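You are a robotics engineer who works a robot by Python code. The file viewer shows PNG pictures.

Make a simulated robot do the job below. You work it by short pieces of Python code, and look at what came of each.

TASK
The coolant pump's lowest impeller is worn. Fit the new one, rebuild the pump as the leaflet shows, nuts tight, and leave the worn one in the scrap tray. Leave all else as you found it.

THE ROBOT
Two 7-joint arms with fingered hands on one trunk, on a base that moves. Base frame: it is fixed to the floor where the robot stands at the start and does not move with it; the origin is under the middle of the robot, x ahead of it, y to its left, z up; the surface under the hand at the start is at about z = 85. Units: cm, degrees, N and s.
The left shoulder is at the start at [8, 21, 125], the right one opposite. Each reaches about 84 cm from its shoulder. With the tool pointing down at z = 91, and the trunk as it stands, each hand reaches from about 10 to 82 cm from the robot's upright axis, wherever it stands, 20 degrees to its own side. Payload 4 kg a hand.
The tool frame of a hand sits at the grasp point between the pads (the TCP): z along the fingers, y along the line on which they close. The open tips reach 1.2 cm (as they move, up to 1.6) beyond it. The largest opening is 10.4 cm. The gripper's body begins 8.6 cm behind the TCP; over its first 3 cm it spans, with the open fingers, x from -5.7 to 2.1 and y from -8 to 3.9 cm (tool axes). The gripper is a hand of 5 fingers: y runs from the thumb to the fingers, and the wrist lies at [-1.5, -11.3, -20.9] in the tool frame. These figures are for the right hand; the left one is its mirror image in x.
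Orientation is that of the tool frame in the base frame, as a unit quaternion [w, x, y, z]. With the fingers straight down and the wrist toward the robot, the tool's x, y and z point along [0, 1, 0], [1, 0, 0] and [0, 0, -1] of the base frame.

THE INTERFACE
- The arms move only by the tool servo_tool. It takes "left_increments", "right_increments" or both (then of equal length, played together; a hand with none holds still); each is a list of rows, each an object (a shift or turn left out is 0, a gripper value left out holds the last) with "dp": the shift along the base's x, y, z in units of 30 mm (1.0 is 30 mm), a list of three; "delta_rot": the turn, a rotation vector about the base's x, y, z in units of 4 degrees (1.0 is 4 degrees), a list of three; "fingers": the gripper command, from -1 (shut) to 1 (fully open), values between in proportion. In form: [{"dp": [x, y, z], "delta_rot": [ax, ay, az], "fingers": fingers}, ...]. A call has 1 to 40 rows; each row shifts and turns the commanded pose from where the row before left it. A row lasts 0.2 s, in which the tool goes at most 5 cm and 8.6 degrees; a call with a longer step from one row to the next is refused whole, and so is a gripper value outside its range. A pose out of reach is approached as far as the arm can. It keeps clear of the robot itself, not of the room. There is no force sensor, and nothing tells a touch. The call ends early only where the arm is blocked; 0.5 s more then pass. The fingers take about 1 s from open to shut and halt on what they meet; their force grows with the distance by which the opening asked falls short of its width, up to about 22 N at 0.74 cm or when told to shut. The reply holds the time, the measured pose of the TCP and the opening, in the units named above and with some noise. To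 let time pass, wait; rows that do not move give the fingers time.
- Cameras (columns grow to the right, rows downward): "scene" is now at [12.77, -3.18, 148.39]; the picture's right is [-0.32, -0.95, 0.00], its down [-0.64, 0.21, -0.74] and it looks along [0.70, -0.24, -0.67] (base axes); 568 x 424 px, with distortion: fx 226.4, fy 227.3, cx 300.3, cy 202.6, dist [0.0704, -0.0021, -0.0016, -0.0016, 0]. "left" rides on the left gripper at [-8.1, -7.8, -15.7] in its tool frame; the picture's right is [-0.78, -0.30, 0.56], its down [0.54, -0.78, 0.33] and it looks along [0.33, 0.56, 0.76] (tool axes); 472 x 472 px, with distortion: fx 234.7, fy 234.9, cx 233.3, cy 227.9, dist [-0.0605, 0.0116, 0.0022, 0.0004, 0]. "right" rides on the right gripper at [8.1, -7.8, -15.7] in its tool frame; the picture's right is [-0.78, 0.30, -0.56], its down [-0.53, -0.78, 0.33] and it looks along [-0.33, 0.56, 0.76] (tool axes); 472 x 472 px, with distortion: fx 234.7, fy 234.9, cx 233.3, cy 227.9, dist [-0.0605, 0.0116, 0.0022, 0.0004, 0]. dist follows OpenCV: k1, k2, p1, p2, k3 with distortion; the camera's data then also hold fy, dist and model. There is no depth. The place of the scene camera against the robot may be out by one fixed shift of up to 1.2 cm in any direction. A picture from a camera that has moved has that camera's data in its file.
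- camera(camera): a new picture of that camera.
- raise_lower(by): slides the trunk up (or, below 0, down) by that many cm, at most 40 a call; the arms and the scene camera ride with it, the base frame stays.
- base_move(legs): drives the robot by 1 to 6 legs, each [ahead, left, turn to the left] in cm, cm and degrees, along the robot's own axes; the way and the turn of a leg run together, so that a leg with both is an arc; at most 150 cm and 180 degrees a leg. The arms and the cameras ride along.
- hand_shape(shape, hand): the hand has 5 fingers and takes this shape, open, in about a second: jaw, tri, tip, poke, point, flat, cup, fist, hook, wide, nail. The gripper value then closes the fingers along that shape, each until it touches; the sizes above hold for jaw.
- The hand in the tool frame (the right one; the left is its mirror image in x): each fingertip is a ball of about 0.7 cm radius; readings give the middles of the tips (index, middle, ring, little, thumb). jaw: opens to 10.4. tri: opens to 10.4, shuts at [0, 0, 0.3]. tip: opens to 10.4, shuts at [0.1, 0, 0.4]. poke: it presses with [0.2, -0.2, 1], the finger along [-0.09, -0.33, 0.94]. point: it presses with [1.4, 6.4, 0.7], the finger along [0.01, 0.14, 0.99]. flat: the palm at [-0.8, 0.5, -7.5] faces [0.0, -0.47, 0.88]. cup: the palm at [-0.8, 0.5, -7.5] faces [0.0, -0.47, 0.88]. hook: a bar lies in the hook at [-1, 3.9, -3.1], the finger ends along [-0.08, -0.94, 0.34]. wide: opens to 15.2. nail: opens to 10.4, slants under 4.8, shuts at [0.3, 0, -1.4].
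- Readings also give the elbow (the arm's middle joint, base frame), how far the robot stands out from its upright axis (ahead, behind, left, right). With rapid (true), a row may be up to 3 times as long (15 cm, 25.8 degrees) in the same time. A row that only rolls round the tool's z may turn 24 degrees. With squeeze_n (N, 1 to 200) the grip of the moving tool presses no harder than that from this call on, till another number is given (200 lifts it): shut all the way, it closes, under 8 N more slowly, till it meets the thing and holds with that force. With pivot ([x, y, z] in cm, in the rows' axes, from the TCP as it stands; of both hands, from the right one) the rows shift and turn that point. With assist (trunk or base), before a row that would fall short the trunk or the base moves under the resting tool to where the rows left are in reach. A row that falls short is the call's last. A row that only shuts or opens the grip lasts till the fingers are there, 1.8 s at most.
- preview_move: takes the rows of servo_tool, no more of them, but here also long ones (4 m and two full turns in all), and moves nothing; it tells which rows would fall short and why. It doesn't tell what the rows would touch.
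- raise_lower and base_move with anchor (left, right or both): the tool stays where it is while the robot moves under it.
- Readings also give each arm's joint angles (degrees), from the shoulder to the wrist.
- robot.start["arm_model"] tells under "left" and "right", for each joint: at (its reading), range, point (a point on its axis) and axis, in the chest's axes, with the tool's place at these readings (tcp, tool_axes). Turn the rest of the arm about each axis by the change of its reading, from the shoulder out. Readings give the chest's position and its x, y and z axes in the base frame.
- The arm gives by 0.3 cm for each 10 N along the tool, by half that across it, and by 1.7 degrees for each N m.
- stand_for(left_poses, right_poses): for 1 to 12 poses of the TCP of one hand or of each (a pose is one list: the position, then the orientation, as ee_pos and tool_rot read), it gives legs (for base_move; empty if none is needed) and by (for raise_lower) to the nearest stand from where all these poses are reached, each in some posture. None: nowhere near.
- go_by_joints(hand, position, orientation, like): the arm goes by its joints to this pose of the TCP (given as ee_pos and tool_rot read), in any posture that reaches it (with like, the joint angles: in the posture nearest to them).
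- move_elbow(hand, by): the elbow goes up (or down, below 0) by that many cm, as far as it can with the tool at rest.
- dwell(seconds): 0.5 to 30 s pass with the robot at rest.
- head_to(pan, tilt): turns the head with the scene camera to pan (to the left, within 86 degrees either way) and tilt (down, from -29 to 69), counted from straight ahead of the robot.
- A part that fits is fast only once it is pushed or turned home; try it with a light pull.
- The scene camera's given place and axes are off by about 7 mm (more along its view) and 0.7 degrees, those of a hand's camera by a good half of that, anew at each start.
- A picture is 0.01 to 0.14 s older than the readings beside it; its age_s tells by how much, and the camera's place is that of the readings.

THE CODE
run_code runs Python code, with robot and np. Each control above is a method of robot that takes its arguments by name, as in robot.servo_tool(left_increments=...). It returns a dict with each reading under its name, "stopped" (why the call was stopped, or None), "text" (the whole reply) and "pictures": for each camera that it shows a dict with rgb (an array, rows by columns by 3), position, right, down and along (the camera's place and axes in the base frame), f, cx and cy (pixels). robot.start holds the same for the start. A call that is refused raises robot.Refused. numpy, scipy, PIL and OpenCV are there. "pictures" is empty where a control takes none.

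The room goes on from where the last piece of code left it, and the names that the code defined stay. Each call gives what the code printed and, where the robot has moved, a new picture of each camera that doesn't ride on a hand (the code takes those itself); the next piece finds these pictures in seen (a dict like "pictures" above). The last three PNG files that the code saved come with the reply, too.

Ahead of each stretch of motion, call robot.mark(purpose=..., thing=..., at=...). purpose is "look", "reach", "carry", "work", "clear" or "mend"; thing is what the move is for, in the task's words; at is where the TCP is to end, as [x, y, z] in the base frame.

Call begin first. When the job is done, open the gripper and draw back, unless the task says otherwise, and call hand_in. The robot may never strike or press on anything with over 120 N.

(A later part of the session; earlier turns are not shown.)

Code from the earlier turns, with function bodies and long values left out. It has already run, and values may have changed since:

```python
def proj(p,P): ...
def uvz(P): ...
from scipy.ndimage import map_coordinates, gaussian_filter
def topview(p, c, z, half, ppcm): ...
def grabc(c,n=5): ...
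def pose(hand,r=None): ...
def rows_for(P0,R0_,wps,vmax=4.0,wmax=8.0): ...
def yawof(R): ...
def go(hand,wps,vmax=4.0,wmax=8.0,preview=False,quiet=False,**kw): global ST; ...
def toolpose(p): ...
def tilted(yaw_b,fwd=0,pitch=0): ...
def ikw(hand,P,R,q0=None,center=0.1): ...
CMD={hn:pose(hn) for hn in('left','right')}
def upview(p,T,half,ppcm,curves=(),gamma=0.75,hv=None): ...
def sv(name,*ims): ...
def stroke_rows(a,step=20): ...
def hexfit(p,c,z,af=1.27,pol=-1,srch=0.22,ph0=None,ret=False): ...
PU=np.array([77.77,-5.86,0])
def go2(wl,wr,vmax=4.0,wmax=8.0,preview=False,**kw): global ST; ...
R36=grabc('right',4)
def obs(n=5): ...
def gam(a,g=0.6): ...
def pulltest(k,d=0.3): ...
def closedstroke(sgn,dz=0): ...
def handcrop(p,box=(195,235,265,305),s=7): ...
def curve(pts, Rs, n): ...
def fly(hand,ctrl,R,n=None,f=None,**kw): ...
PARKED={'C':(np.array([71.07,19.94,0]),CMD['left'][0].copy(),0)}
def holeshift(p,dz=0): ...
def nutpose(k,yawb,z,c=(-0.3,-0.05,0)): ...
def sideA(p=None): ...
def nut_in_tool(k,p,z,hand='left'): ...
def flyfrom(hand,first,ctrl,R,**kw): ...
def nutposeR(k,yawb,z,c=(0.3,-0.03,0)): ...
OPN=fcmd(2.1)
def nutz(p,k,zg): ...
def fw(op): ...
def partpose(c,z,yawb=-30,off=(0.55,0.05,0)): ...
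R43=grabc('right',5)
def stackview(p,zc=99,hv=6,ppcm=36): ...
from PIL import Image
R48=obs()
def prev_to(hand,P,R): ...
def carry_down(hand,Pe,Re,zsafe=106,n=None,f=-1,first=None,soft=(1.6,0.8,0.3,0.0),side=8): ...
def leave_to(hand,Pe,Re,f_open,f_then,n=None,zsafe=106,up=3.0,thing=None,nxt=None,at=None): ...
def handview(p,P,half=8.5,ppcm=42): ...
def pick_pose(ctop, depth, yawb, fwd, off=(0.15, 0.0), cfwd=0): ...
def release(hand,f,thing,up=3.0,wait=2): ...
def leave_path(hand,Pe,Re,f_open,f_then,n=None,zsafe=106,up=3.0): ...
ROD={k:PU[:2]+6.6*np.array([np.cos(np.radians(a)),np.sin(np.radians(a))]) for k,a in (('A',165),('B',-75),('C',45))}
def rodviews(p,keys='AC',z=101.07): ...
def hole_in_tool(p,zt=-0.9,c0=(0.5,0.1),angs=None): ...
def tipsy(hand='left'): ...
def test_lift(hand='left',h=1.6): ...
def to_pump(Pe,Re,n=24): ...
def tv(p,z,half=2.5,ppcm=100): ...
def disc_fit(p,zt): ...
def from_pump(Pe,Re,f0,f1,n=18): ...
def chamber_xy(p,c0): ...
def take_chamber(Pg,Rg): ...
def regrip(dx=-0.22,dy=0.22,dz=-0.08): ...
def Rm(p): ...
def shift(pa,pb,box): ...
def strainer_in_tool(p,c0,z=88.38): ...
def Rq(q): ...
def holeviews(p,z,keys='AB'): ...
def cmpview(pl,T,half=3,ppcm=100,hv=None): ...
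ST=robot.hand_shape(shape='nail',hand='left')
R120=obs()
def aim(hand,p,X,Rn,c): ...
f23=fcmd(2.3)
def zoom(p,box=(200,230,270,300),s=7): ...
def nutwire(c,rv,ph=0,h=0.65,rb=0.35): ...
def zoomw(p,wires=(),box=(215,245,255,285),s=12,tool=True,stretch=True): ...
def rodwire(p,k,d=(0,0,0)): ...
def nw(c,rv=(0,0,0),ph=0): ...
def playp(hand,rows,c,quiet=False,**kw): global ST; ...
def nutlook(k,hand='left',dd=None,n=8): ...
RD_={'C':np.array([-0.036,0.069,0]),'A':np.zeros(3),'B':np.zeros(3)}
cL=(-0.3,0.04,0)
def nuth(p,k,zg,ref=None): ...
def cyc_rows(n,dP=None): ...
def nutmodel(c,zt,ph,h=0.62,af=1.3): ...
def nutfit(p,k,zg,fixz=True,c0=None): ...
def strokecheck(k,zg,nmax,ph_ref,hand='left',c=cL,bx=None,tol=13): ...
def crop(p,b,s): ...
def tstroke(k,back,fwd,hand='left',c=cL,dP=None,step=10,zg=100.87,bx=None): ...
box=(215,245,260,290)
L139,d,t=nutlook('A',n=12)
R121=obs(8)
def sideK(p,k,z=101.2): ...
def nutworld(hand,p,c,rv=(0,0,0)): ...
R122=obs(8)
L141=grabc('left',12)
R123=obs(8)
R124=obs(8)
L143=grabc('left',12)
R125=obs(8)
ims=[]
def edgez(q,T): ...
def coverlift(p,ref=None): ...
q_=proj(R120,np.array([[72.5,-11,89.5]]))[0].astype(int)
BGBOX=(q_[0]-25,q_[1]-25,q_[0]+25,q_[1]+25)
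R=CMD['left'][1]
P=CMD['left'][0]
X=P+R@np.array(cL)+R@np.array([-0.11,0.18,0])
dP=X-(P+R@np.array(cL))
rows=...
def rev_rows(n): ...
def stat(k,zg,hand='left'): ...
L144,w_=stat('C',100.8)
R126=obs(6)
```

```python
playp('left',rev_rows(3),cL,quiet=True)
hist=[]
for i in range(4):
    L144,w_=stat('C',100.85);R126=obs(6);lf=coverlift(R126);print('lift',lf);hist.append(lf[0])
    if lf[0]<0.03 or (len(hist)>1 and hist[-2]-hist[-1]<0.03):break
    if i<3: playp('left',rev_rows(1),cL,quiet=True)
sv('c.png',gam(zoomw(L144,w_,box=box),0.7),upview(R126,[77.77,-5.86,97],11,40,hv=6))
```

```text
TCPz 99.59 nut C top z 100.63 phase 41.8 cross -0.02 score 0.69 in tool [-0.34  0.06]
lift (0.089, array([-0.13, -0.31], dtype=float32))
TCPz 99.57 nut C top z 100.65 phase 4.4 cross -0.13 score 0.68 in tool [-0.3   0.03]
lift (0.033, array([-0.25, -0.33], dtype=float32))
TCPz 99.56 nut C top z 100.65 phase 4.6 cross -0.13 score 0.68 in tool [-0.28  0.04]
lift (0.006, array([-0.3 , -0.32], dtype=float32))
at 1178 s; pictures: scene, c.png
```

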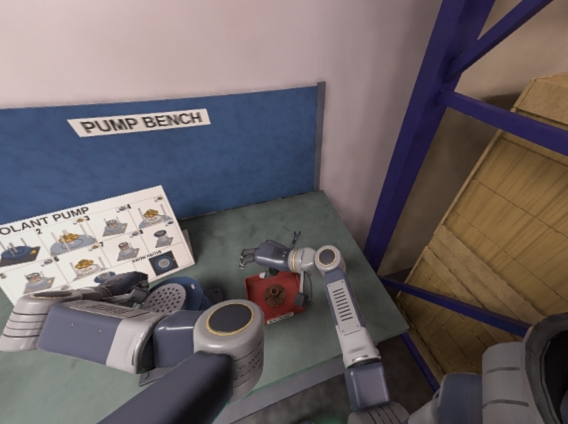

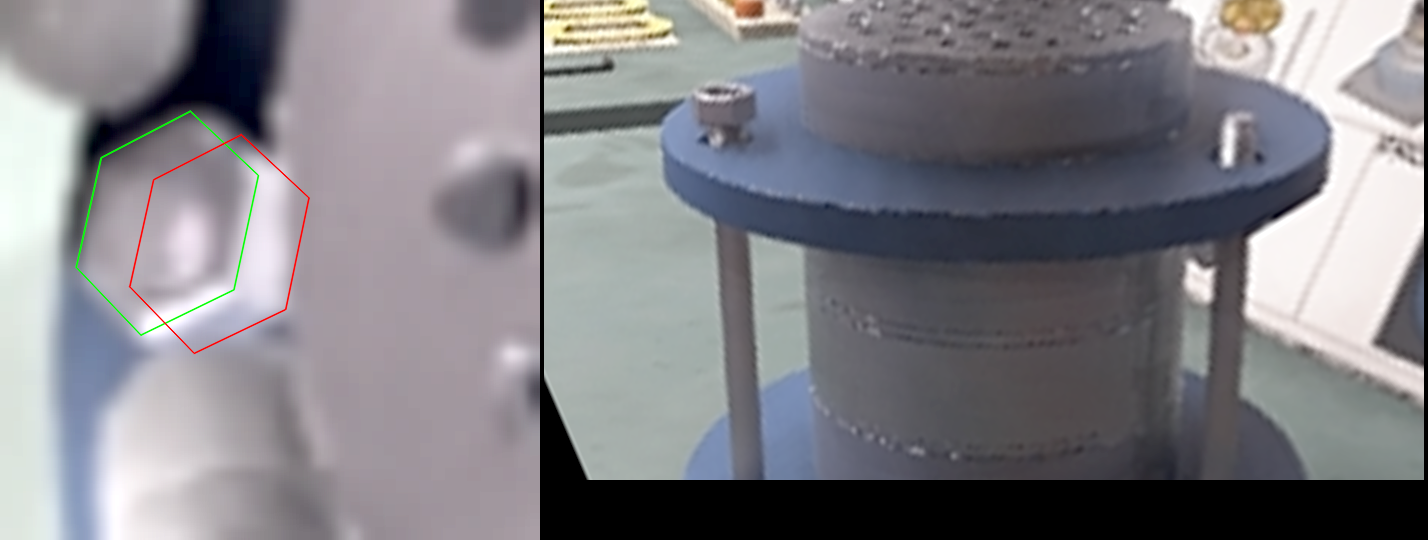

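```python
XA=np.array([71.55,-4.19,0])
Rn=tilted(115);Pe=XA-Rn@np.array(cL)+[0,0,101.0];print(Pe)
P,R=CMD['left']
w=flyfrom('left',[(P+[0,0,1.0],R,OPN),(P+[0,0,2.6],R,OPN)],[P*[1,1,0]+[0,0,105.5],Pe*[1,1,0]+[2,2,107],Pe+[0,0,4],Pe+[0,0,1.2]],Rn,n=21,f=OPN)+[(Pe+[0,0,0.5],Rn,OPN),(Pe,Rn,OPN)]
print([(x[0].round(1).tolist(),round(yawof(x[1]))) for x in w])
rows,_,_=rows_for(*CMD['left'],w);txt=robot.preview_move(left_increments=rows)['text'].split('\n')[0];print(txt)
if txt.startswith('every'):
    robot.mark(purpose='reach',thing='second nut',at=[71.3,-4.2,99.7])
    go('left',w)
    L145,d,t=nutlook('A',n=12);w_,z,ph=nutfit(L145,'A',101.38);R127=obs(6);print(coverlift(R127))
    sv('a.png',gam(zoomw(L145,w_,box=box),0.7),gam(zoomw(L145,rodwire(L145,'A',d),box=box),0.7),upview(R127,np.r_[ROD['A'],101.0],1.8,130,gamma=0.7))
    sv('b.png',np.hstack([upview(p,[*ROD[k],99.8],2.5,90) for k in 'AB' for p in (R120,R127)]))
```

```text
[ 71.26  -4.28 101.  ]
[([82.6, -1.0, 100.6], -20), ([82.6, -1.0, 102.2], -20), ([82.6, -1.0, 102.5], -17), ([82.5, -1.0, 102.9], -14), ([82.2, -1.0, 103.3], -9), ([81.8, -1.1, 103.8], -4), ([81.2, -1.2, 104.2], 2), ([80.4, -1.4, 104.6], 8), ([79.4, -1.6, 105.0], 15), ([78.3, -1.8, 105.3], 22), ([77.2, -2.1, 105.4], 29), ([76.1, -2.3, 105.5], 36), ([75.1, -2.7, 105.5], 44), ([74.1, -3.0, 105.4], 51), ([73.3, -3.3, 105.1], 58), ([72.6, -3.5, 104.8], 65), ([72.1, -3.8, 104.4], 72), ([71.8, -3.9, 104.0], 78), ([71.5, -4.1, 103.6], 84), ([71.4, -4.2, 103.2], 89), ([71.3, -4.2, 102.8], 94), ([71.3, -4.3, 102.5], 97), ([71.3, -4.3, 102.2], 100), ([71.3, -4.3, 101.5], 100), ([71.3, -4.3, 101.0], 100)]
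every row is in reach
left t 1183.3 P [ 71.19  -4.23 101.04] err [-0.07  0.05  0.04] yaw 99.9 rerr [-0.12  0.1  -0.13] open 2.14 q [-62.8, 73.8, 103.6, 84.9, -112.4, -77.4, 97.3]  
TCPz 100.91 rod in tool [-0.26 -0.04 -0.15] n 37 tips [-0.18, 1.83, -1.26] [-0.2, -1.9, -1.51] open 2.14
nut A top z 101.94 phase 27.3 cross 0.02 score 0.60 in tool [0.05 0.25]
(0.026, array([-1.38, -1.32], dtype=float32))
at 1183 s; pictures: scene, a.png, b.png
```

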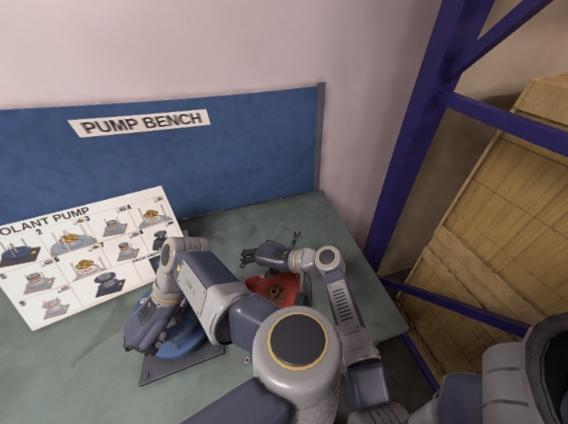

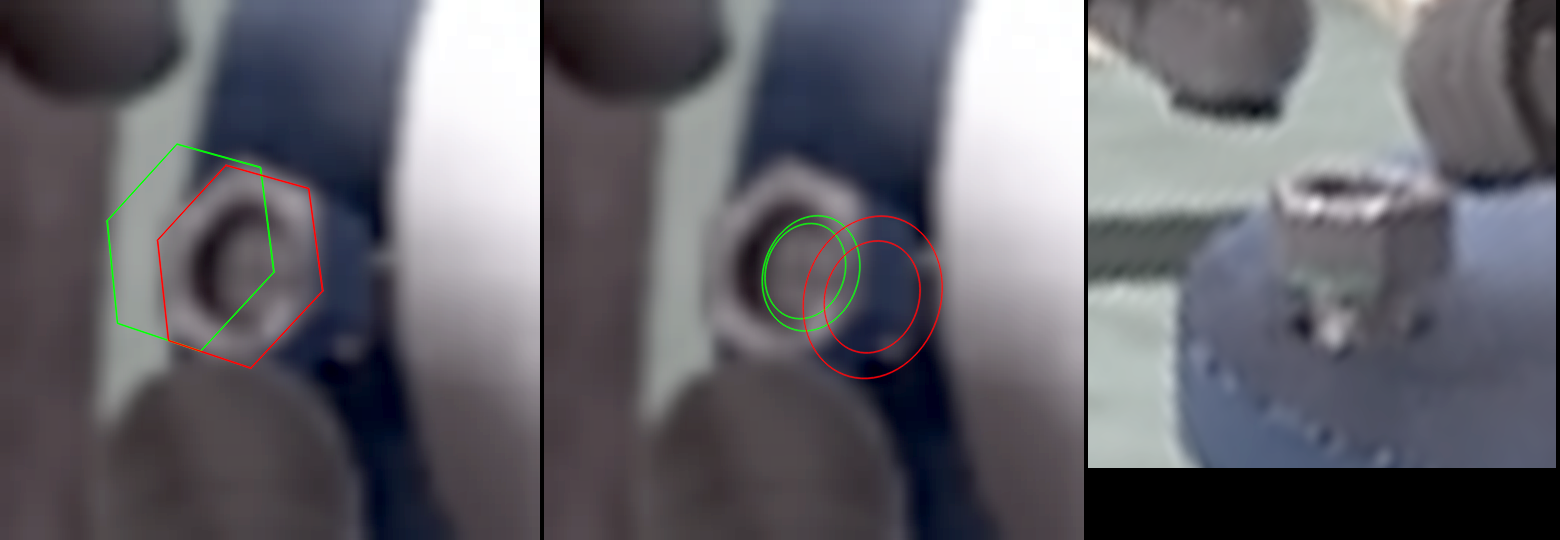

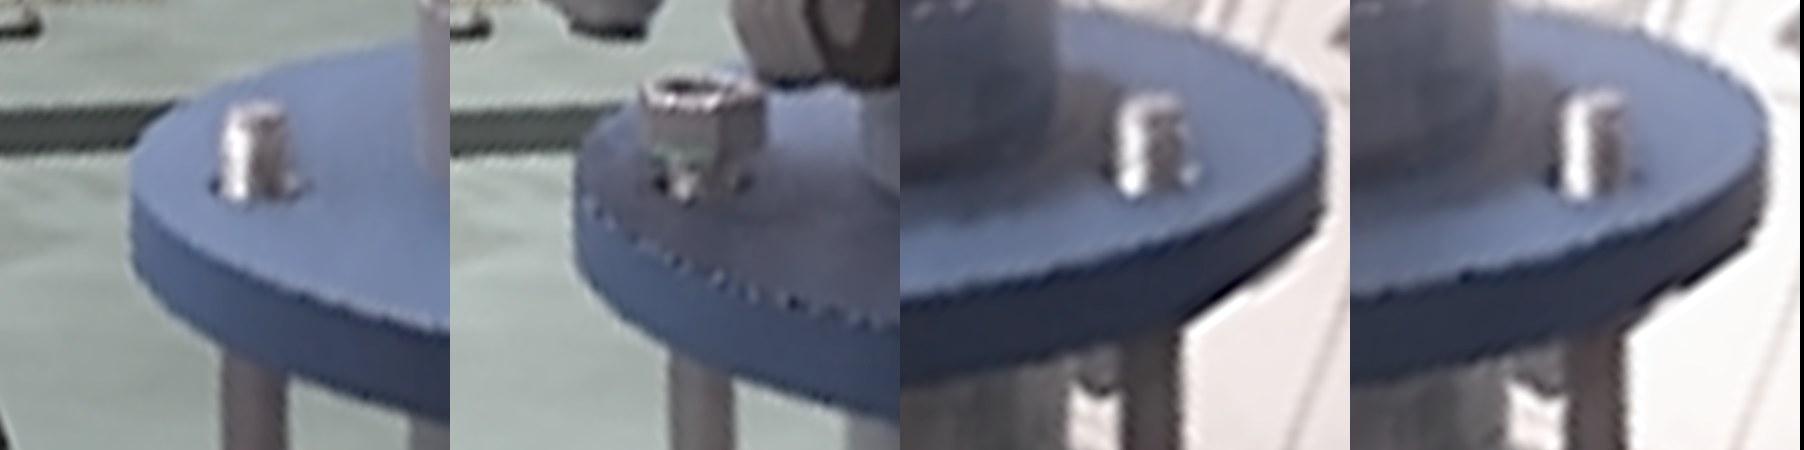

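```python
robot.mark(purpose='work',thing='second nut',at=[71.3,-4.3,99.7])
P,R=CMD['left'];dP=R@np.array([0.03,-0.06,0])+[0,0,99.7-P[2]]
rows=[{'dp':[float(a) for a in dP*[1,1,0.45]/3]},{'dp':[0,0,float(dP[2]*0.35/3)]},{'dp':[0,0,float(dP[2]*0.2/3)]}]+[{'fingers':-1}]+stroke_rows(-60,20)+[{'fingers':OPN}]
playp('left',rows,cL,squeeze_n=200)
L146,d,t=nutlook('A',n=10);w_,z,ph=nutfit(L146,'A',101.35)
ims=[gam(zoomw(L146,w_,box=box),0.7)]
if abs(t[0]+0.3)<0.17 and abs(t[1]-0.03)<0.17:
    playp('left',cyc_rows(5),cL)
    L147,d,t=nutlook('A',n=10);w_,z,ph=nutfit(L147,'A',101.3);ims.append(gam(zoomw(L147,w_,box=box),0.7))
R128=obs(6);print(coverlift(R128))
sv('c.png',*ims,upview(R128,np.r_[ROD['A'],101.0],1.8,130,gamma=0.7))
```

```text
left t 1187.1 P [71.3  -4.15 99.6 ] err [-0.01 -0.1  -0.1 ] yaw 39.8 rerr [ 0.04  0.36 -0.16] open 2.25 q [-77.6, 73.3, 115.5, 108.4, -80.5, -37.8, 24.9]  
TCPz 99.65 rod in tool [-0.19  0.06 -1.42] n 37 tips [-0.2, 1.98, -1.39] [-0.24, -1.77, -1.48] open 2.25
nut A top z 101.37 phase 6.9 cross -0.00 score 0.65 in tool [-0.18  0.07]
left t 1204.5 P [71.32 -4.14 99.61] err [ 0.01 -0.09 -0.09] yaw 39.9 rerr [-0.01  0.26 -0.05] open 2.06 q [-80.0, 68.1, 113.0, 108.1, -77.7, -42.4, 27.0]  
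TCPz 99.64 rod in tool [-0.27  0.04 -1.43] n 37 tips [-0.27, 1.78, -1.3] [-0.24, -1.77, -1.48] open 2.06
nut A top z 101.39 phase 58.0 cross 0.08 score 0.62 in tool [-0.16  0.03]
(-0.001, array([-3.22, -2.26], dtype=float32))
at 1204 s; pictures: scene, c.png
```

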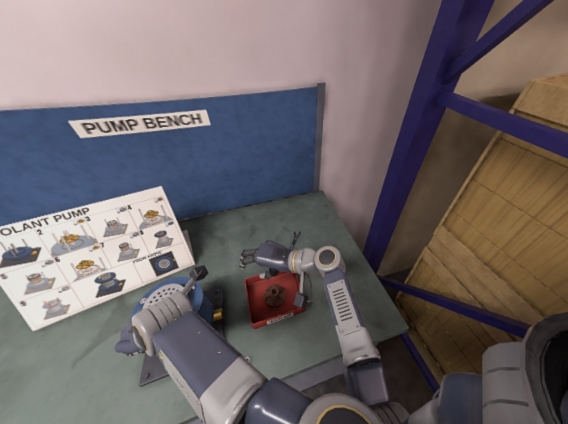

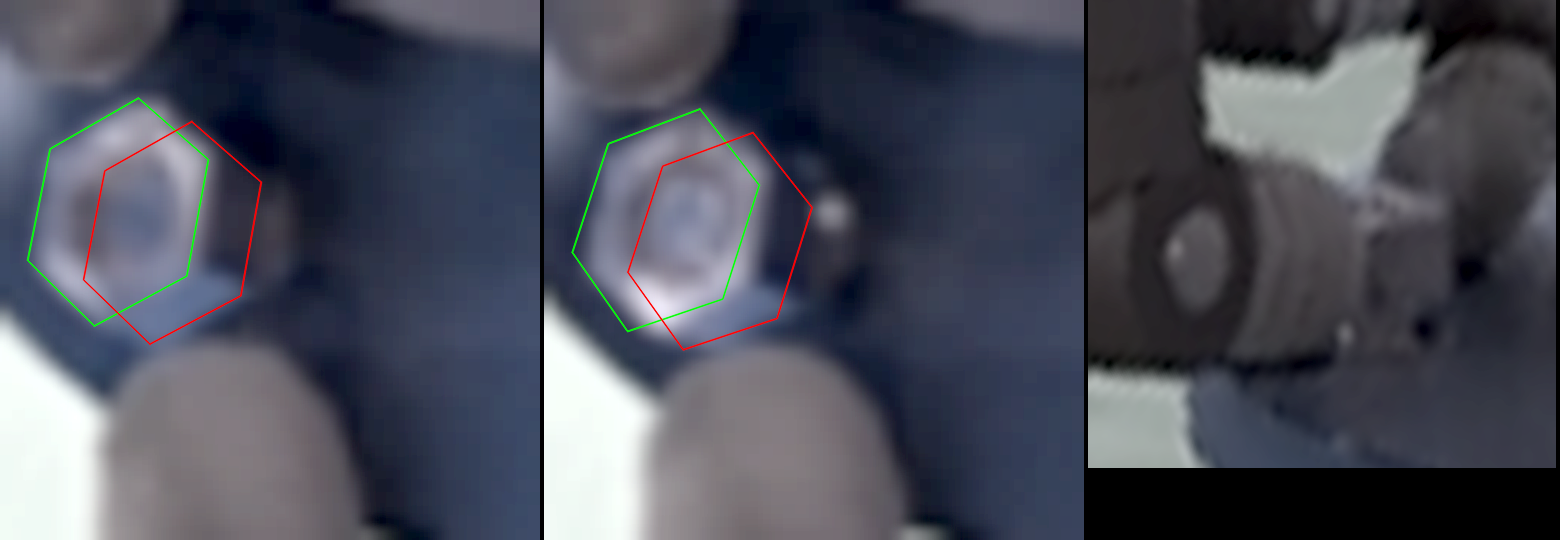

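```python
def fwd_rows(n): return ([{'fingers':-1}]+stroke_rows(-60,20)+[{'fingers':OPN}]+stroke_rows(60,20))*n
R=CMD['left'][1]
playp('left',cyc_rows(5,R@np.array([0.04,0,0])),cL)
L147,d,t=nutlook('A',n=10);w_,z,ph=nutfit(L147,'A',101.15);ims=[gam(zoomw(L147,w_,box=box),0.7)]
if abs(t[0]+0.3)<0.17 and abs(t[1]-0.03)<0.17:
    playp('left',cyc_rows(4)+stroke_rows(60,20),cL)
    L148,d,t=nutlook('A',n=10);ims.append(gam(zoomw(L148,rodwire(L148,'A',d),box=box),0.7))
R129=obs(8);print(coverlift(R129))
sv('a.png',*ims,upview(R129,np.r_[ROD['A'],101.0],1.8,130,gamma=0.7),upview(R127,np.r_[ROD['A'],101.0],1.8,130,gamma=0.7))
```

```text
left t 1221.6 P [71.11 -4.04 99.59] err [-0.17 -0.02 -0.11] yaw 39.9 rerr [ 0.2   0.16 -0.05] open 2.16 q [-83.5, 60.3, 108.2, 108.3, -73.7, -50.7, 29.9]  
TCPz 99.65 rod in tool [-0.33  0.12 -1.42] n 37 tips [-0.32, 1.84, -1.29] [-0.27, -1.78, -1.5] open 2.16
nut A top z 101.16 phase 56.1 cross 0.05 score 0.61 in tool [-0.3   0.09]
left t 1235.8 P [71.3  -4.34 99.83] err [ 0.08 -0.02  0.13] yaw 100.0 rerr [ 0.33  0.14 -0.02] open 2.13 q [-63.9, 67.1, 98.6, 83.7, -105.4, -82.1, 96.9]  
TCPz 99.81 rod in tool [-0.27 -0.01 -1.26] n 37 tips [-0.33, 1.8, -1.34] [-0.27, -1.78, -1.5] open 2.13
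(0.006, array([-3.25, -2.11], dtype=float32))
at 1236 s; pictures: scene
```

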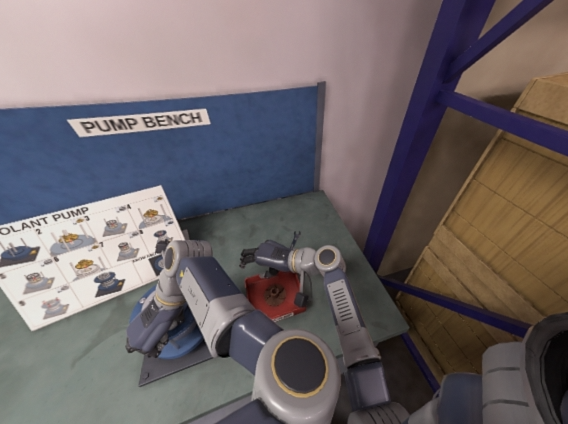

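```python
_n=[0]
def sv(name,*ims):
    _n[0]+=1;hmax=max(i.shape[0] for i in ims);Image.fromarray(np.hstack([np.pad(i,((0,hmax-i.shape[0]),(0,4),(0,0))) for i in ims])).save('v%d.png'%_n[0])
sv('',*ims,upview(R129,np.r_[ROD['A'],101.0],1.8,130,gamma=0.7),upview(R36,np.r_[ROD['A'],101.0],1.8,130,gamma=0.7))
```

```text
at 1236 s; pictures: none, as the robot has not moved
```

```python
def sv(name,*ims):
    hmax=max(i.shape[0] for i in ims);a=Image.fromarray(np.hstack([np.pad(i,((0,hmax-i.shape[0]),(0,4),(0,0))) for i in ims]))
    if a.width>1980:a=a.resize((1980,int(a.height*1980/a.width)),Image.LANCZOS)
    a.save(name)
sv('a.png',*ims)
sv('b.png',*[upview(p,np.r_[ROD['A'],101.0],1.8,130,gamma=0.7) for p in (R127,R129,R36)])
```

```text
at 1236 s; pictures: a.png, b.png
```

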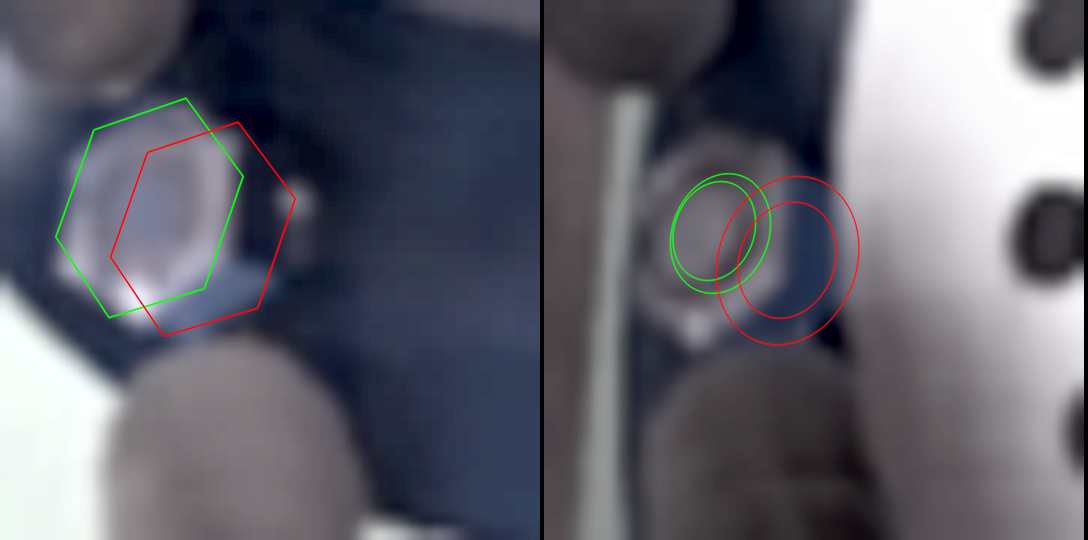

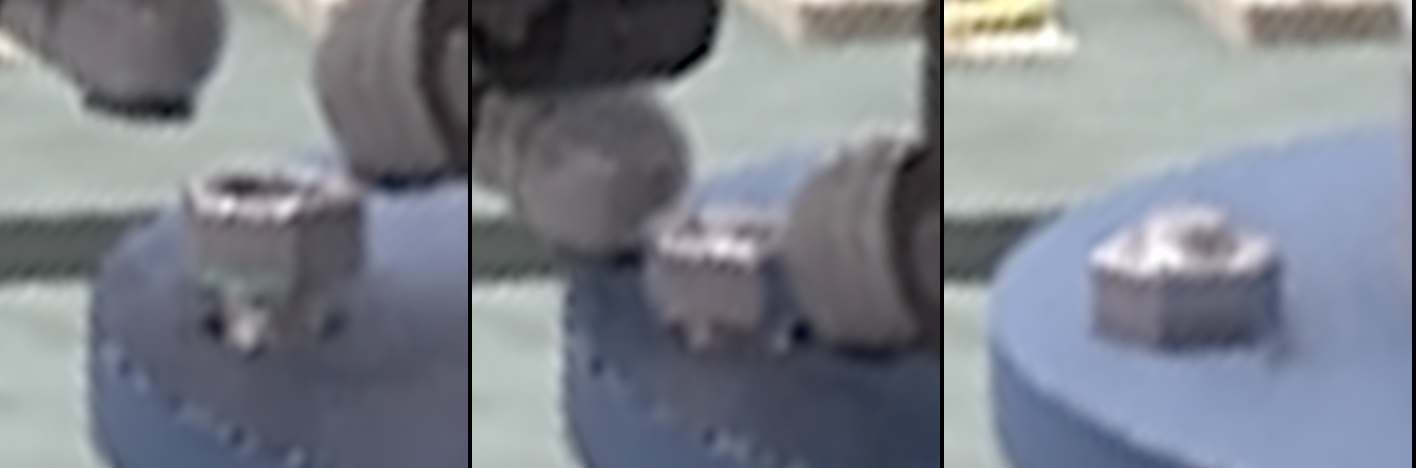

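```python
playp('left',fwd_rows(5),cL,quiet=True)
P,R=CMD['left']
playp('left',[{'dp':[0,0,-0.06/3]}]+fwd_rows(1),cL)
L149,d,t=nutlook('A',n=10);R130=obs(8);print(coverlift(R130))
sv('c.png',gam(zoomw(L149,box=box),0.7),*[upview(p,np.r_[ROD['A'],101.0],1.8,130,gamma=0.7) for p in (R129,R130,R36)])
```

```text
left t 1256.3 P [71.24 -4.24 99.64] err [0.02 0.08 0.  ] yaw 99.8 rerr [ 0.23  0.02 -0.24] open 2.04 q [-63.9, 66.7, 98.9, 83.3, -105.1, -81.7, 97.1]  
TCPz 99.69 rod in tool [-0.38 -0.03 -1.37] n 37 tips [-0.3, 1.74, -1.25] [-0.43, -1.82, -1.63] open 2.04
(0.017, array([-2.23, -2.09], dtype=float32))
at 1256 s; pictures: scene, c.png
```

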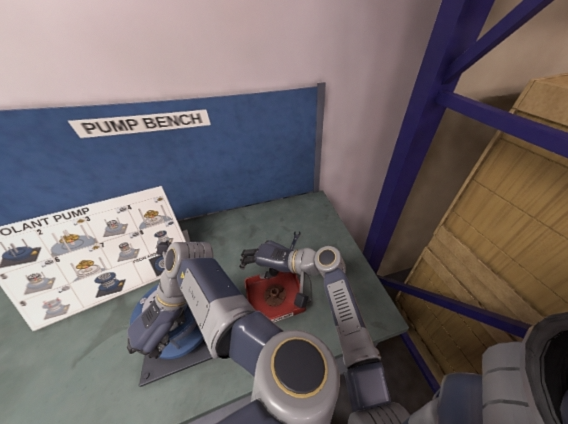

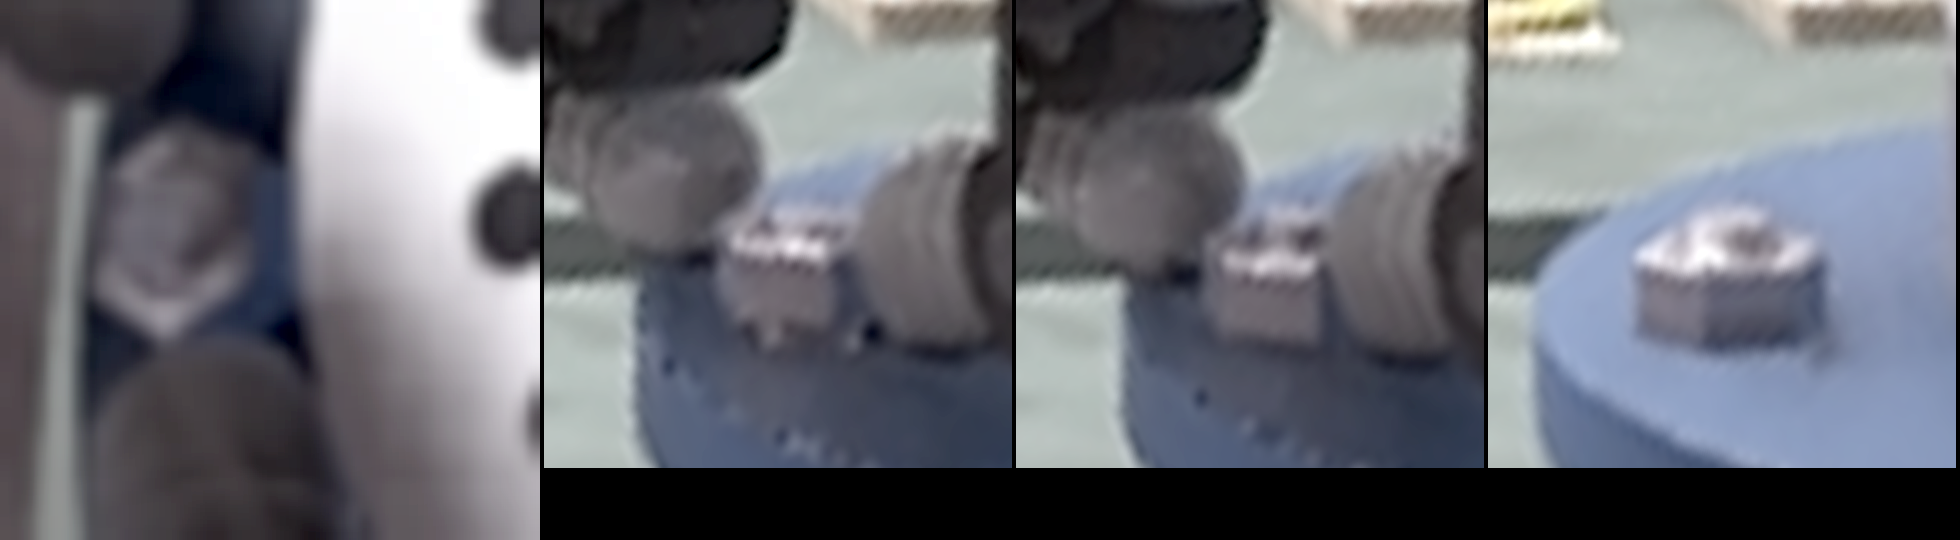

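```python
def rimpt(a,z=99.3): return [PU[0]+8*np.cos(np.radians(a)),PU[1]+8*np.sin(np.radians(a)),z]
def topedge(q,a):
    T=rimpt(a,99.6);im=upview(q,T,0.35,60,hv=1.6,gamma=1.0).astype(float).mean(1);b=gaussian_filter(np.log((im[:,2]+3)/(im[:,0]+3)),1.5)
    g=-np.gradient(b);g[:95]=0;i=g.argmax();w_=g[i-8:i+9].clip(0);return (w_@np.arange(i-8,i-8+len(w_)))/w_.sum()/60
def tiltg(q,ref=None): ref=ref or R120;return [round(float(topedge(ref,a)-topedge(q,a)),3) for a in (-165,-125,-90,-62)]
for q in (R36,R43,R121,R125,R127,R129,R130):print(tiltg(q))
def one(k,zg,hand='left',c=cL,step=20,bx=None,obsv=True,dP=None):
    rows=([] if dP is None else [{'dp':[float(a)/3 for a in dP]}])+[{'fingers':-1}]+stroke_rows(-60,step)
    playp(hand,rows,c,quiet=True);tp=ST[hand+'_fingertips'];print('closed',tp[0],tp[4],'err',pose(hand)[0]-CMD[hand][0])
    playp(hand,[{'fingers':OPN}],c,quiet=True)
    p,d,t=nutlook(k,hand,n=10);w_,z,ph=nutfit(p,k,zg);lag=(ph-30-yawof(toolpose(p)[1])+30)%60-30
    print('   lag %.1f'%lag,tiltg(obs(6)) if obsv else '')
    return p,gam(zoomw(p,w_,box=bx or box,s=9),0.7),lag
ims=[]
L150,im,lag=one('A',100.9);ims.append(im)
playp('left',stroke_rows(60,20),cL,quiet=True)
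L150,im,lag=one('A',100.9);ims.append(im)
sv('a.png',*ims)
```

```text
[-0.186, -0.018, 0.061, -0.111]
[-0.248, -0.114, 0.021, -0.092]
[-0.433, -0.23, 0.023, 0.195]
[-0.661, -0.933, 0.053, 0.197]
[-0.012, 0.011, 0.037, 0.155]
[0.008, 0.017, 0.019, 0.171]
[0.029, 0.014, 0.003, 0.016]
closed [-0.31, 1.11, -1.26] [-0.28, -1.39, -1.5] err [0.11 0.08 0.  ]
TCPz 99.61 rod in tool [-0.36  0.08 -1.46] n 37 tips [-0.27, 1.83, -1.4] [-0.32, -1.93, -1.46] open 2.26
nut A top z 101.00 phase 15.4 cross 0.06 score 0.66 in tool [-0.26  0.1 ]
   lag 5.4 [0.01, -0.01, 0.001, 0.019]
closed [-0.39, 1.06, -1.29] [-0.26, -1.3, -1.47] err [0.04 0.08 0.08]
TCPz 99.68 rod in tool [-0.27  0.11 -1.39] n 37 tips [-0.31, 1.82, -1.47] [-0.11, -1.96, -1.49] open 2.21
nut A top z 100.90 phase 17.5 cross 0.07 score 0.68 in tool [-0.22  0.07]
   lag 7.4 [0.0, -0.001, 0.015, 0.183]
at 1264 s; pictures: scene, a.png
```

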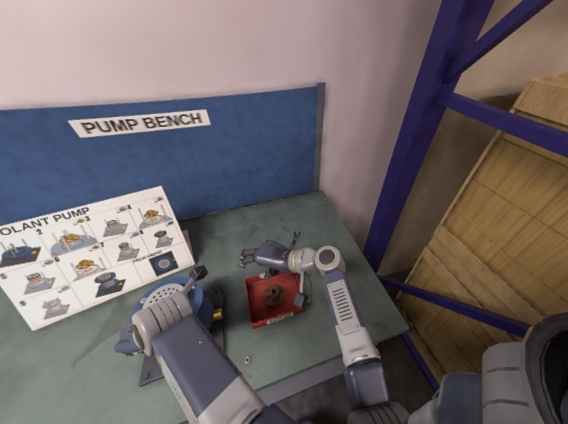

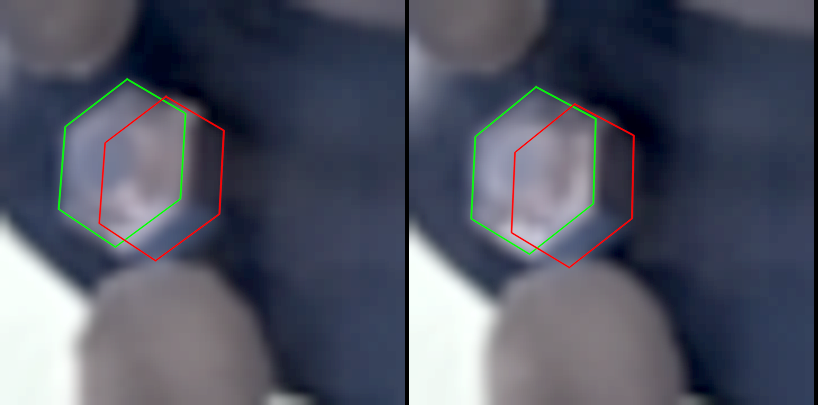

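```python
def lumedge(q,a=-47):
    T=rimpt(a,99.0);im=upview(q,T,0.3,60,hv=1.5,gamma=1.0).astype(float).mean((1,2));b=gaussian_filter(im,1.5)
    lo=np.percentile(b,15);hi=np.percentile(b,85);m=(lo+hi)/2;j=np.where(b<m)[0].max();return (j+(m-b[j])/(b[j+1]-b[j]))/60 if j<len(b)-1 else np.nan
def tiltg(q,ref=None):
    ref=ref or R120;return [round(float(topedge(ref,a)-topedge(q,a)),3) for a in (-165,-125,-90)]+[round(float(lumedge(ref)-lumedge(q)),3)]
for q in (R43,R121,R125,R127,R129,R130,obs(6)):print(tiltg(q))
ims=[]
for i in range(2):
    playp('left',stroke_rows(60,20),cL,quiet=True)
    L150,im,lag=one('A',100.87);ims.append(im)
    if abs(lag)>14 or tiltg(obs(6))[2]>0.06:break
R131=obs(8)
sv('b.png',*ims,upview(R131,[77.77,-5.86,99],10,45,hv=4.5))
```

```text
[-0.248, -0.114, 0.021, 0.032]
[-0.433, -0.23, 0.023, 0.724]
[-0.661, -0.933, 0.053, 0.533]
[-0.012, 0.011, 0.037, -0.026]
[0.008, 0.017, 0.019, -0.006]
[0.029, 0.014, 0.003, -0.015]
[0.01, 0.001, 0.002, -0.002]
closed [-0.33, 1.04, -1.22] [-0.26, -1.25, -1.56] err [0.14 0.01 0.02]
TCPz 99.61 rod in tool [-0.29  0.14 -1.45] n 37 tips [-0.19, 1.81, -1.39] [-0.32, -1.78, -1.47] open 2.19
nut A top z 100.95 phase 13.7 cross 0.08 score 0.67 in tool [-0.19  0.13]
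   lag 3.5 [-0.016, 0.002, 0.034, 0.01]
closed [-0.31, 1.1, -1.33] [-0.47, -1.21, -1.5] err [-0.02  0.04 -0.06]
TCPz 99.80 rod in tool [-0.3   0.14 -1.26] n 37 tips [-0.16, 1.86, -1.46] [-0.27, -1.87, -1.49] open 2.2
nut A top z 100.99 phase 42.1 cross 0.11 score 0.63 in tool [-0.16  0.13]
   lag -27.8 [-0.029, -0.003, 0.068, 0.012]
at 1275 s; pictures: scene, b.png
```

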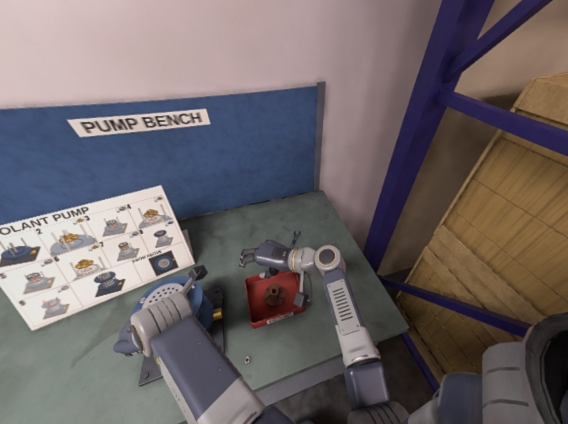

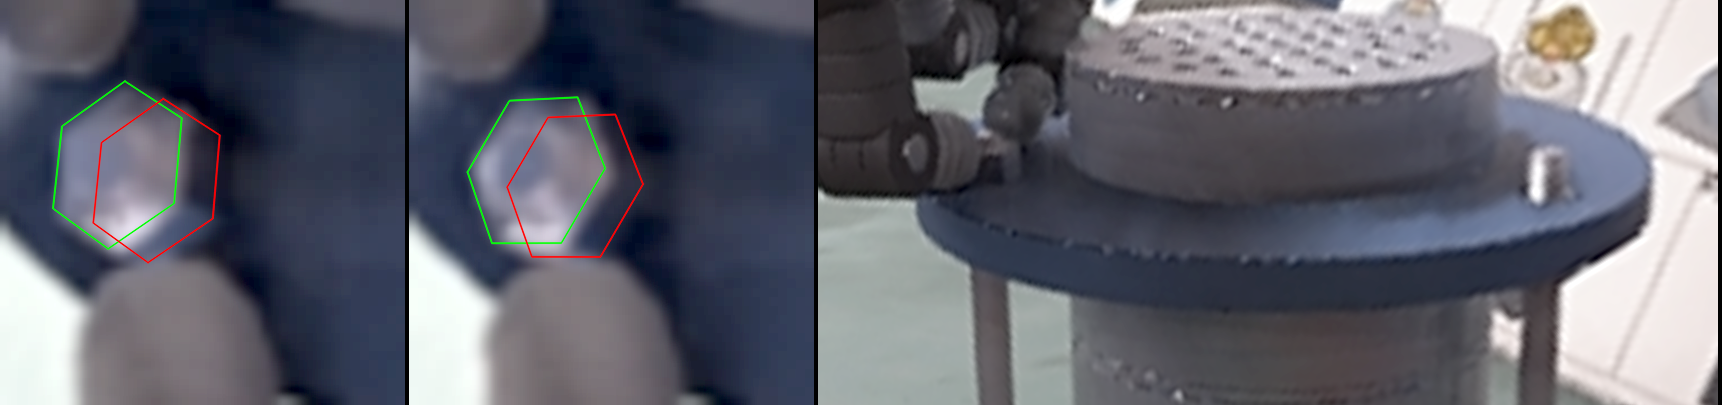

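```python
Pl=np.array([71,13,107.]);Rl=tilted(0)
P,R=CMD['left']
wl=flyfrom('left',[(P+[0,0,1.0],R,OPN),(P+[0,0,2.6],R,OPN)],[P*[1,1,0]+[0,1,105.5],Pl+[0,-6,0],Pl],Rl,n=11,f=OPN)
Rn=tilted(12);Pe=np.array([60.87,-17.4,0])-Rn@np.array([0.28,0.05,0])+[0,0,88.0]
P,R=CMD['right']
wr=fly('right',[P+[-5,1,1],Pe+[0,0,9],Pe],Rn,n=13)
print([x[0].round(1).tolist() for x in wr])
go('left',wl,preview=True);go('right',wr,preview=True)
print(ikw('right',Pe-[0,0,3.6],Rn))
```

```text
[[75.2, -27.5, 100.0], [74.2, -27.1, 100.0], [72.8, -26.5, 100.0], [71.2, -25.6, 99.7], [69.3, -24.4, 99.1], [67.4, -23.0, 98.2], [65.5, -21.6, 97.1], [63.9, -20.3, 95.6], [62.6, -19.2, 94.0], [61.6, -18.4, 92.2], [61.1, -17.9, 90.5], [60.9, -17.7, 89.1], [60.8, -17.7, 88.0]]
13 every row is in reach
left fingertips at the last pose, as now bent (base frame): [[72.7, 12.4, 108.4], [70.8, 14.0, 111.7], [70.9, 15.6, 112.6], [71.1, 16.7, 113.2], [69.2, 13.2, 108.5]]
13 every row is in reach
right fingertips at the last pose, as now bent (base frame): [[63.9, -17.0, 87.6], [63.9, -18.8, 87.6], [60.0, -20.2, 93.5], [59.8, -21.3, 94.2], [57.6, -17.6, 87.7]]
(array([-46.,  -2.,  -6.,  85., -28., -57.,  51.]), np.float64(0.0), array([-42.43, -43.8 , 106.86]), array([-24.45, -19.74, 105.33]))
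at 1275 s; pictures: scene
```

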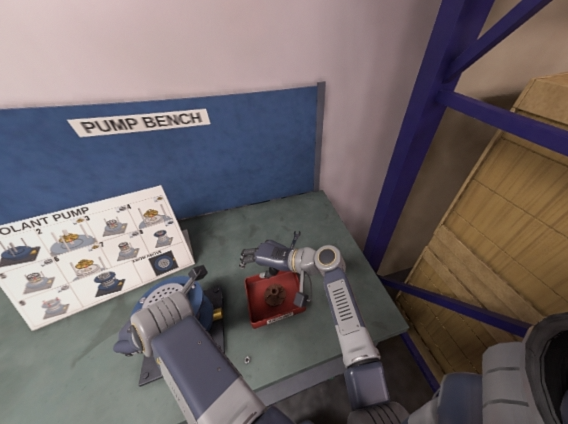

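```python
robot.mark(purpose='clear',thing='second nut',at=[71,13,107])
go('left',wl)
R132=obs(10);print(tiltg(R132));print('left elbow',uvz(ST['left_elbow']))
sv('a.png',*[upview(p,np.r_[ROD['A'],101.0],1.8,130,gamma=0.7) for p in (R132,R36)])
sv('b.png',upview(R36,[77.77,-5.86,97],11,40,hv=8),upview(R132,[77.77,-5.86,97],11,40,hv=8))
```

```text
left t 1278.3 P [ 71.01  13.07 107.01] err [0.01 0.07 0.01] yaw -15.0 rerr [ 0.16 -0.02  0.05] open 2.16 q [-23.4, 38.2, 85.0, 120.7, -4.6, -107.4, -69.0]  
[-0.023, -0.011, 0.005, -0.024]
left elbow [-24.83  -8.19 113.14]
at 1278 s; pictures: scene, a.png, b.png
```

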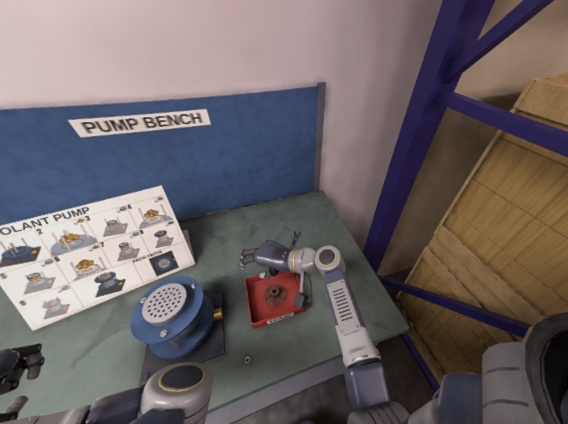

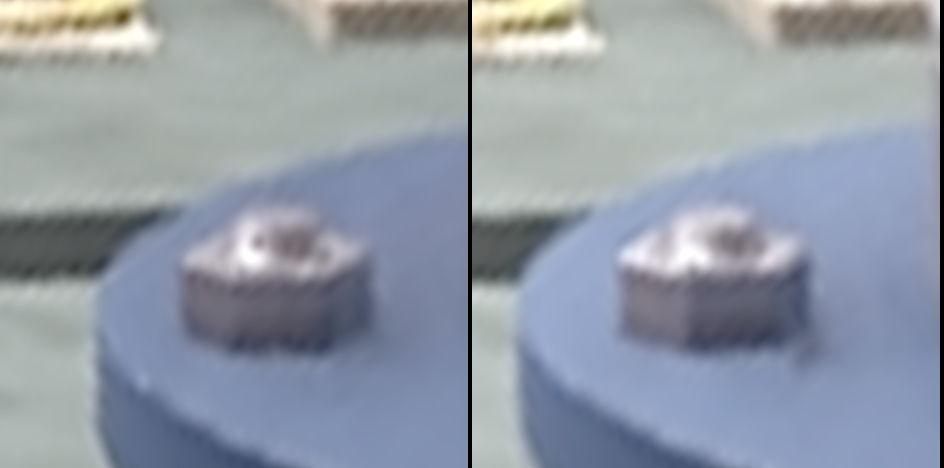

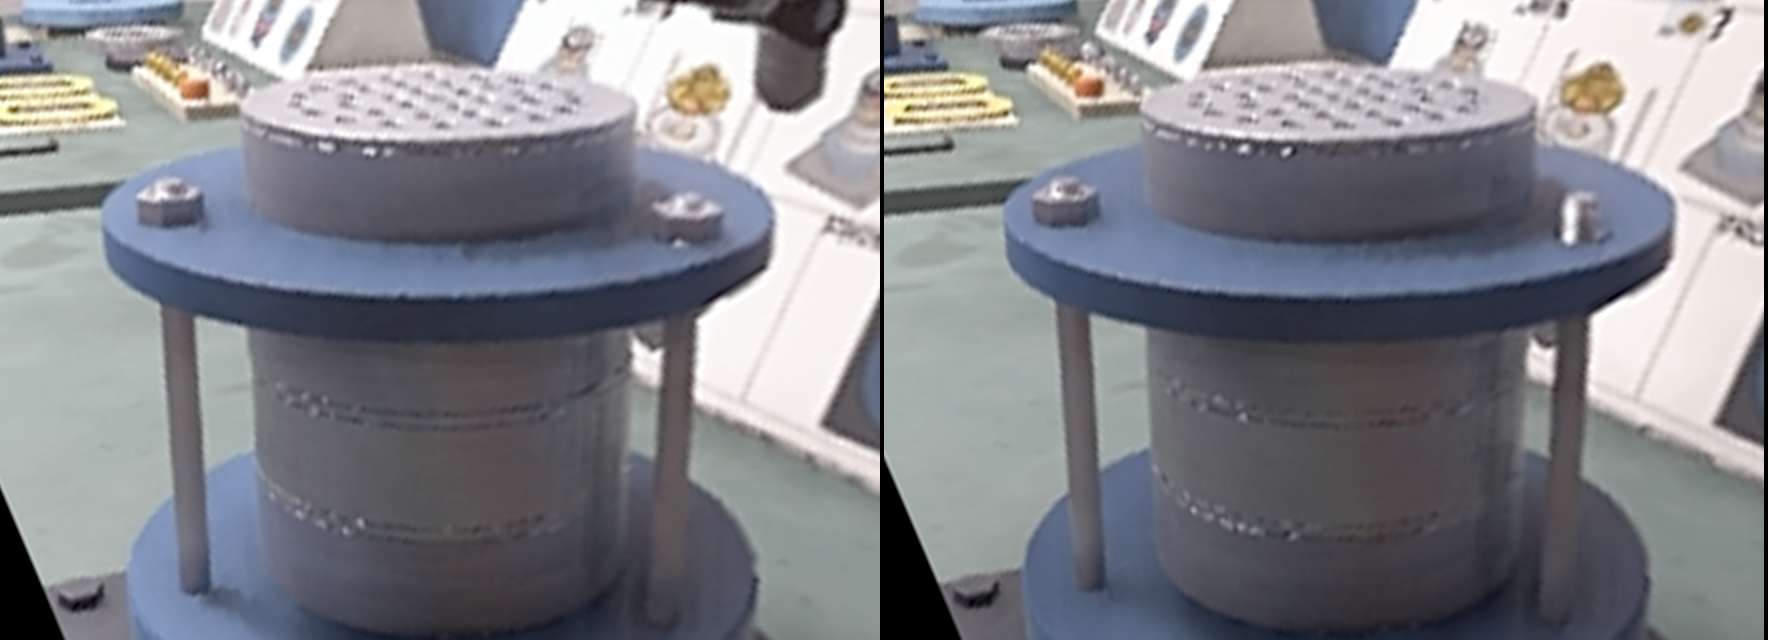

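```python
for P_,y_ in (([71,13,107],0),([74,25,108],0),([72,27,108],10),([70,28,110],0),([74,25,108],-20)):
    print(P_,y_,ikw('left',np.array(P_,float),tilted(y_),center=0.0),ikw('left',np.array(P_,float),tilted(y_),center=0.1)[2],uvz(P_),prev_to('left',np.array(P_,float),tilted(y_)))
```

```text
[71, 13, 107] 0 (array([ -24.,   38.,   85.,  120.,   -5., -107.,  -68.]), np.float64(0.0), array([-24.9 ,  -8.35, 113.33]), array([-23.11,  17.87, 127.93])) [-15.29 -11.17 127.08] [-11.77  16.36 107.  ] every row is in reach
[74, 25, 108] 0 (array([  11.,   48.,   69.,  100.,   -8., -111.,  -80.]), np.float64(0.0), array([-19.43,   3.23, 116.29]), array([-23.32,  30.24, 128.92])) [-11.35   2.95 133.05] [-11.97  28.73 108.  ] every row is in reach
[72, 27, 108] 10 (array([  11.,   46.,   71.,  104.,   -9., -108.,  -75.]), np.float64(0.0), array([-19.87,   3.26, 115.84]), array([-25.85,  29.66, 128.92])) [-11.69   3.22 131.14] [-14.42  30.14 108.  ] every row is in reach
[70, 28, 110] 0 (array([  16.,   62.,   80.,  102.,  -26., -115.,  -99.]), np.float64(0.02), array([-15.29,   6.16, 122.53]), array([-27.96,  32.1 , 130.92])) [-11.93   7.88 138.73] [-16.61  30.59 110.  ] every row is in reach
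[74, 25, 108] -20 (array([  13.,   65.,   82.,   91.,  -30., -115., -111.]), np.float64(0.02), array([-14.43,   5.4 , 123.89]), array([-22.12,  34.03, 128.92])) [-11.75   7.26 137.89] [-11.97  28.73 108.  ] every row is in reach
at 1278 s; pictures: scene
```

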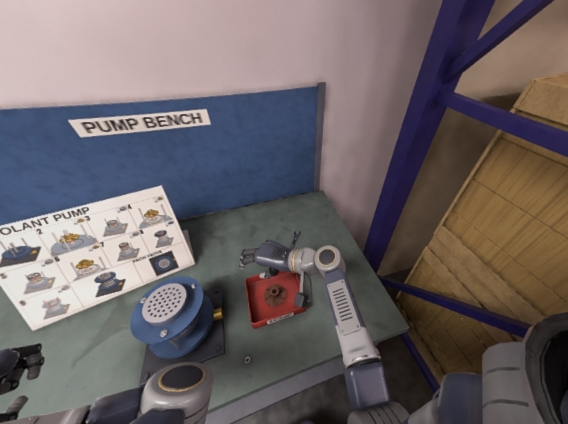

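```python
Pl=np.array([71,31,104.]);Rl=tilted(15)
print(ikw('left',Pl,Rl,center=0.0))
wl=fly('left',[Pl],Rl,n=7,f=OPN)
robot.mark(purpose='reach',thing='third nut',at=[60.85,-17.7,84.3])
go2(wl,wr);print(uvz(ST['left_elbow']),uvz(ST['right_elbow']))
ST=robot.hand_shape(shape='nail',hand='right')
R133=grabc('right',6);P,R=toolpose(R133);print(P,CMD['right'][0],ST['right_fingertips'])
r=hexfit(R133,PARKED['B'][0],85.7);print(r,R.T@(r[0]-P))
sv('a.png',R133['rgb'],gam(topview(R133,PARKED['B'][0],85.7,2.5,90),0.8))
```

```text
(array([  16.,   43.,   74.,   98.,   -6., -101.,  -76.]), np.float64(0.0), array([-21.22,   4.73, 114.79]), array([-27.77,  32.27, 124.92]))
left t 1281.3 P [ 70.93  31.14 103.91] err [-0.07  0.14 -0.09] yaw -0.2 rerr [ 0.16  0.16 -0.16] open 2.16 q [16.5, 44.1, 74.5, 98.2, -6.7, -101.2, -77.5]  
right t 1281.3 P [ 60.89 -17.71  88.13] err [ 0.08 -0.03  0.13] yaw -3.1 rerr [ 0.08 -0.08 -0.08] open 4.84 q [-59.3, -2.6, 6.1, 92.5, -26.5, -63.1, 48.5]  
[-20.54   4.83 115.24] [-42.15 -44.35 106.93]
[ 60.97 -17.63  87.96] [ 60.81 -17.68  88.  ] [[-0.08, 5.85, 0.17], [-0.89, -0.34, -4.28], [-2.54, -0.68, -5.48], [-3.63, -0.77, -6.17], [0.11, -5.86, 0.21]]
(array([ 60.87, -17.37,  85.7 ]), np.float64(25.6), np.float64(1.295), 0.014) [ 0.25 -0.11  2.27]
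at 1283 s; pictures: scene, a.png
```

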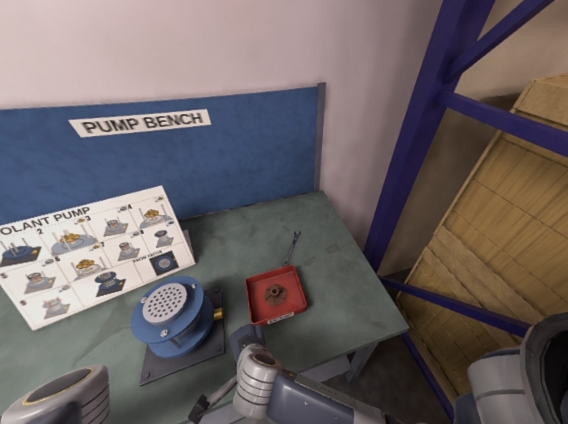

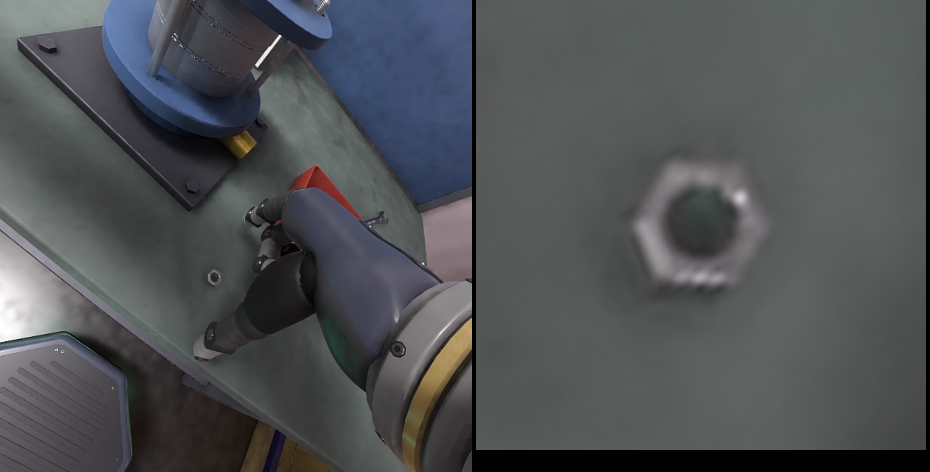

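```python
Rn=tilted(10.6);Pn=aim('right',R133,[r[0][0],r[0][1],0],Rn,(0.3,-0.02,0));print(Pn)
go('right',[(Pn+[0,0,z],Rn,f23) for z in (87.6,87.2,86.8,86.3,85.7,85.1)])
R134=grabc('right',6);P,R=toolpose(R134);print(P,ST['right_fingertips'])
r=hexfit(R134,PARKED['B'][0],85.7);print(r,R.T@(r[0]-P))
sv('b.png',R134['rgb'],tv(R134,P[2]-85.7))
```

```text
[ 60.7  -17.71   0.  ]
right t 1287.1 P [ 60.51 -17.81  85.15] err [-0.19 -0.1   0.05] yaw -4.5 rerr [ 0.01  0.16 -0.06] open 2.69 q [-59.3, -2.6, 5.4, 87.1, -28.8, -59.6, 53.5]  
[ 60.62 -17.78  85.24] [[0.2, 1.89, -1.45], [-0.9, -0.41, -4.73], [-2.49, -0.71, -5.65], [-3.59, -0.88, -6.17], [0.18, -2.29, -1.53]]
(array([ 60.83, -17.53,  85.7 ]), np.float64(28.8), np.float64(1.316), 0.008) [ 0.27  0.19 -0.47]
at 1287 s; pictures: scene, b.png
```

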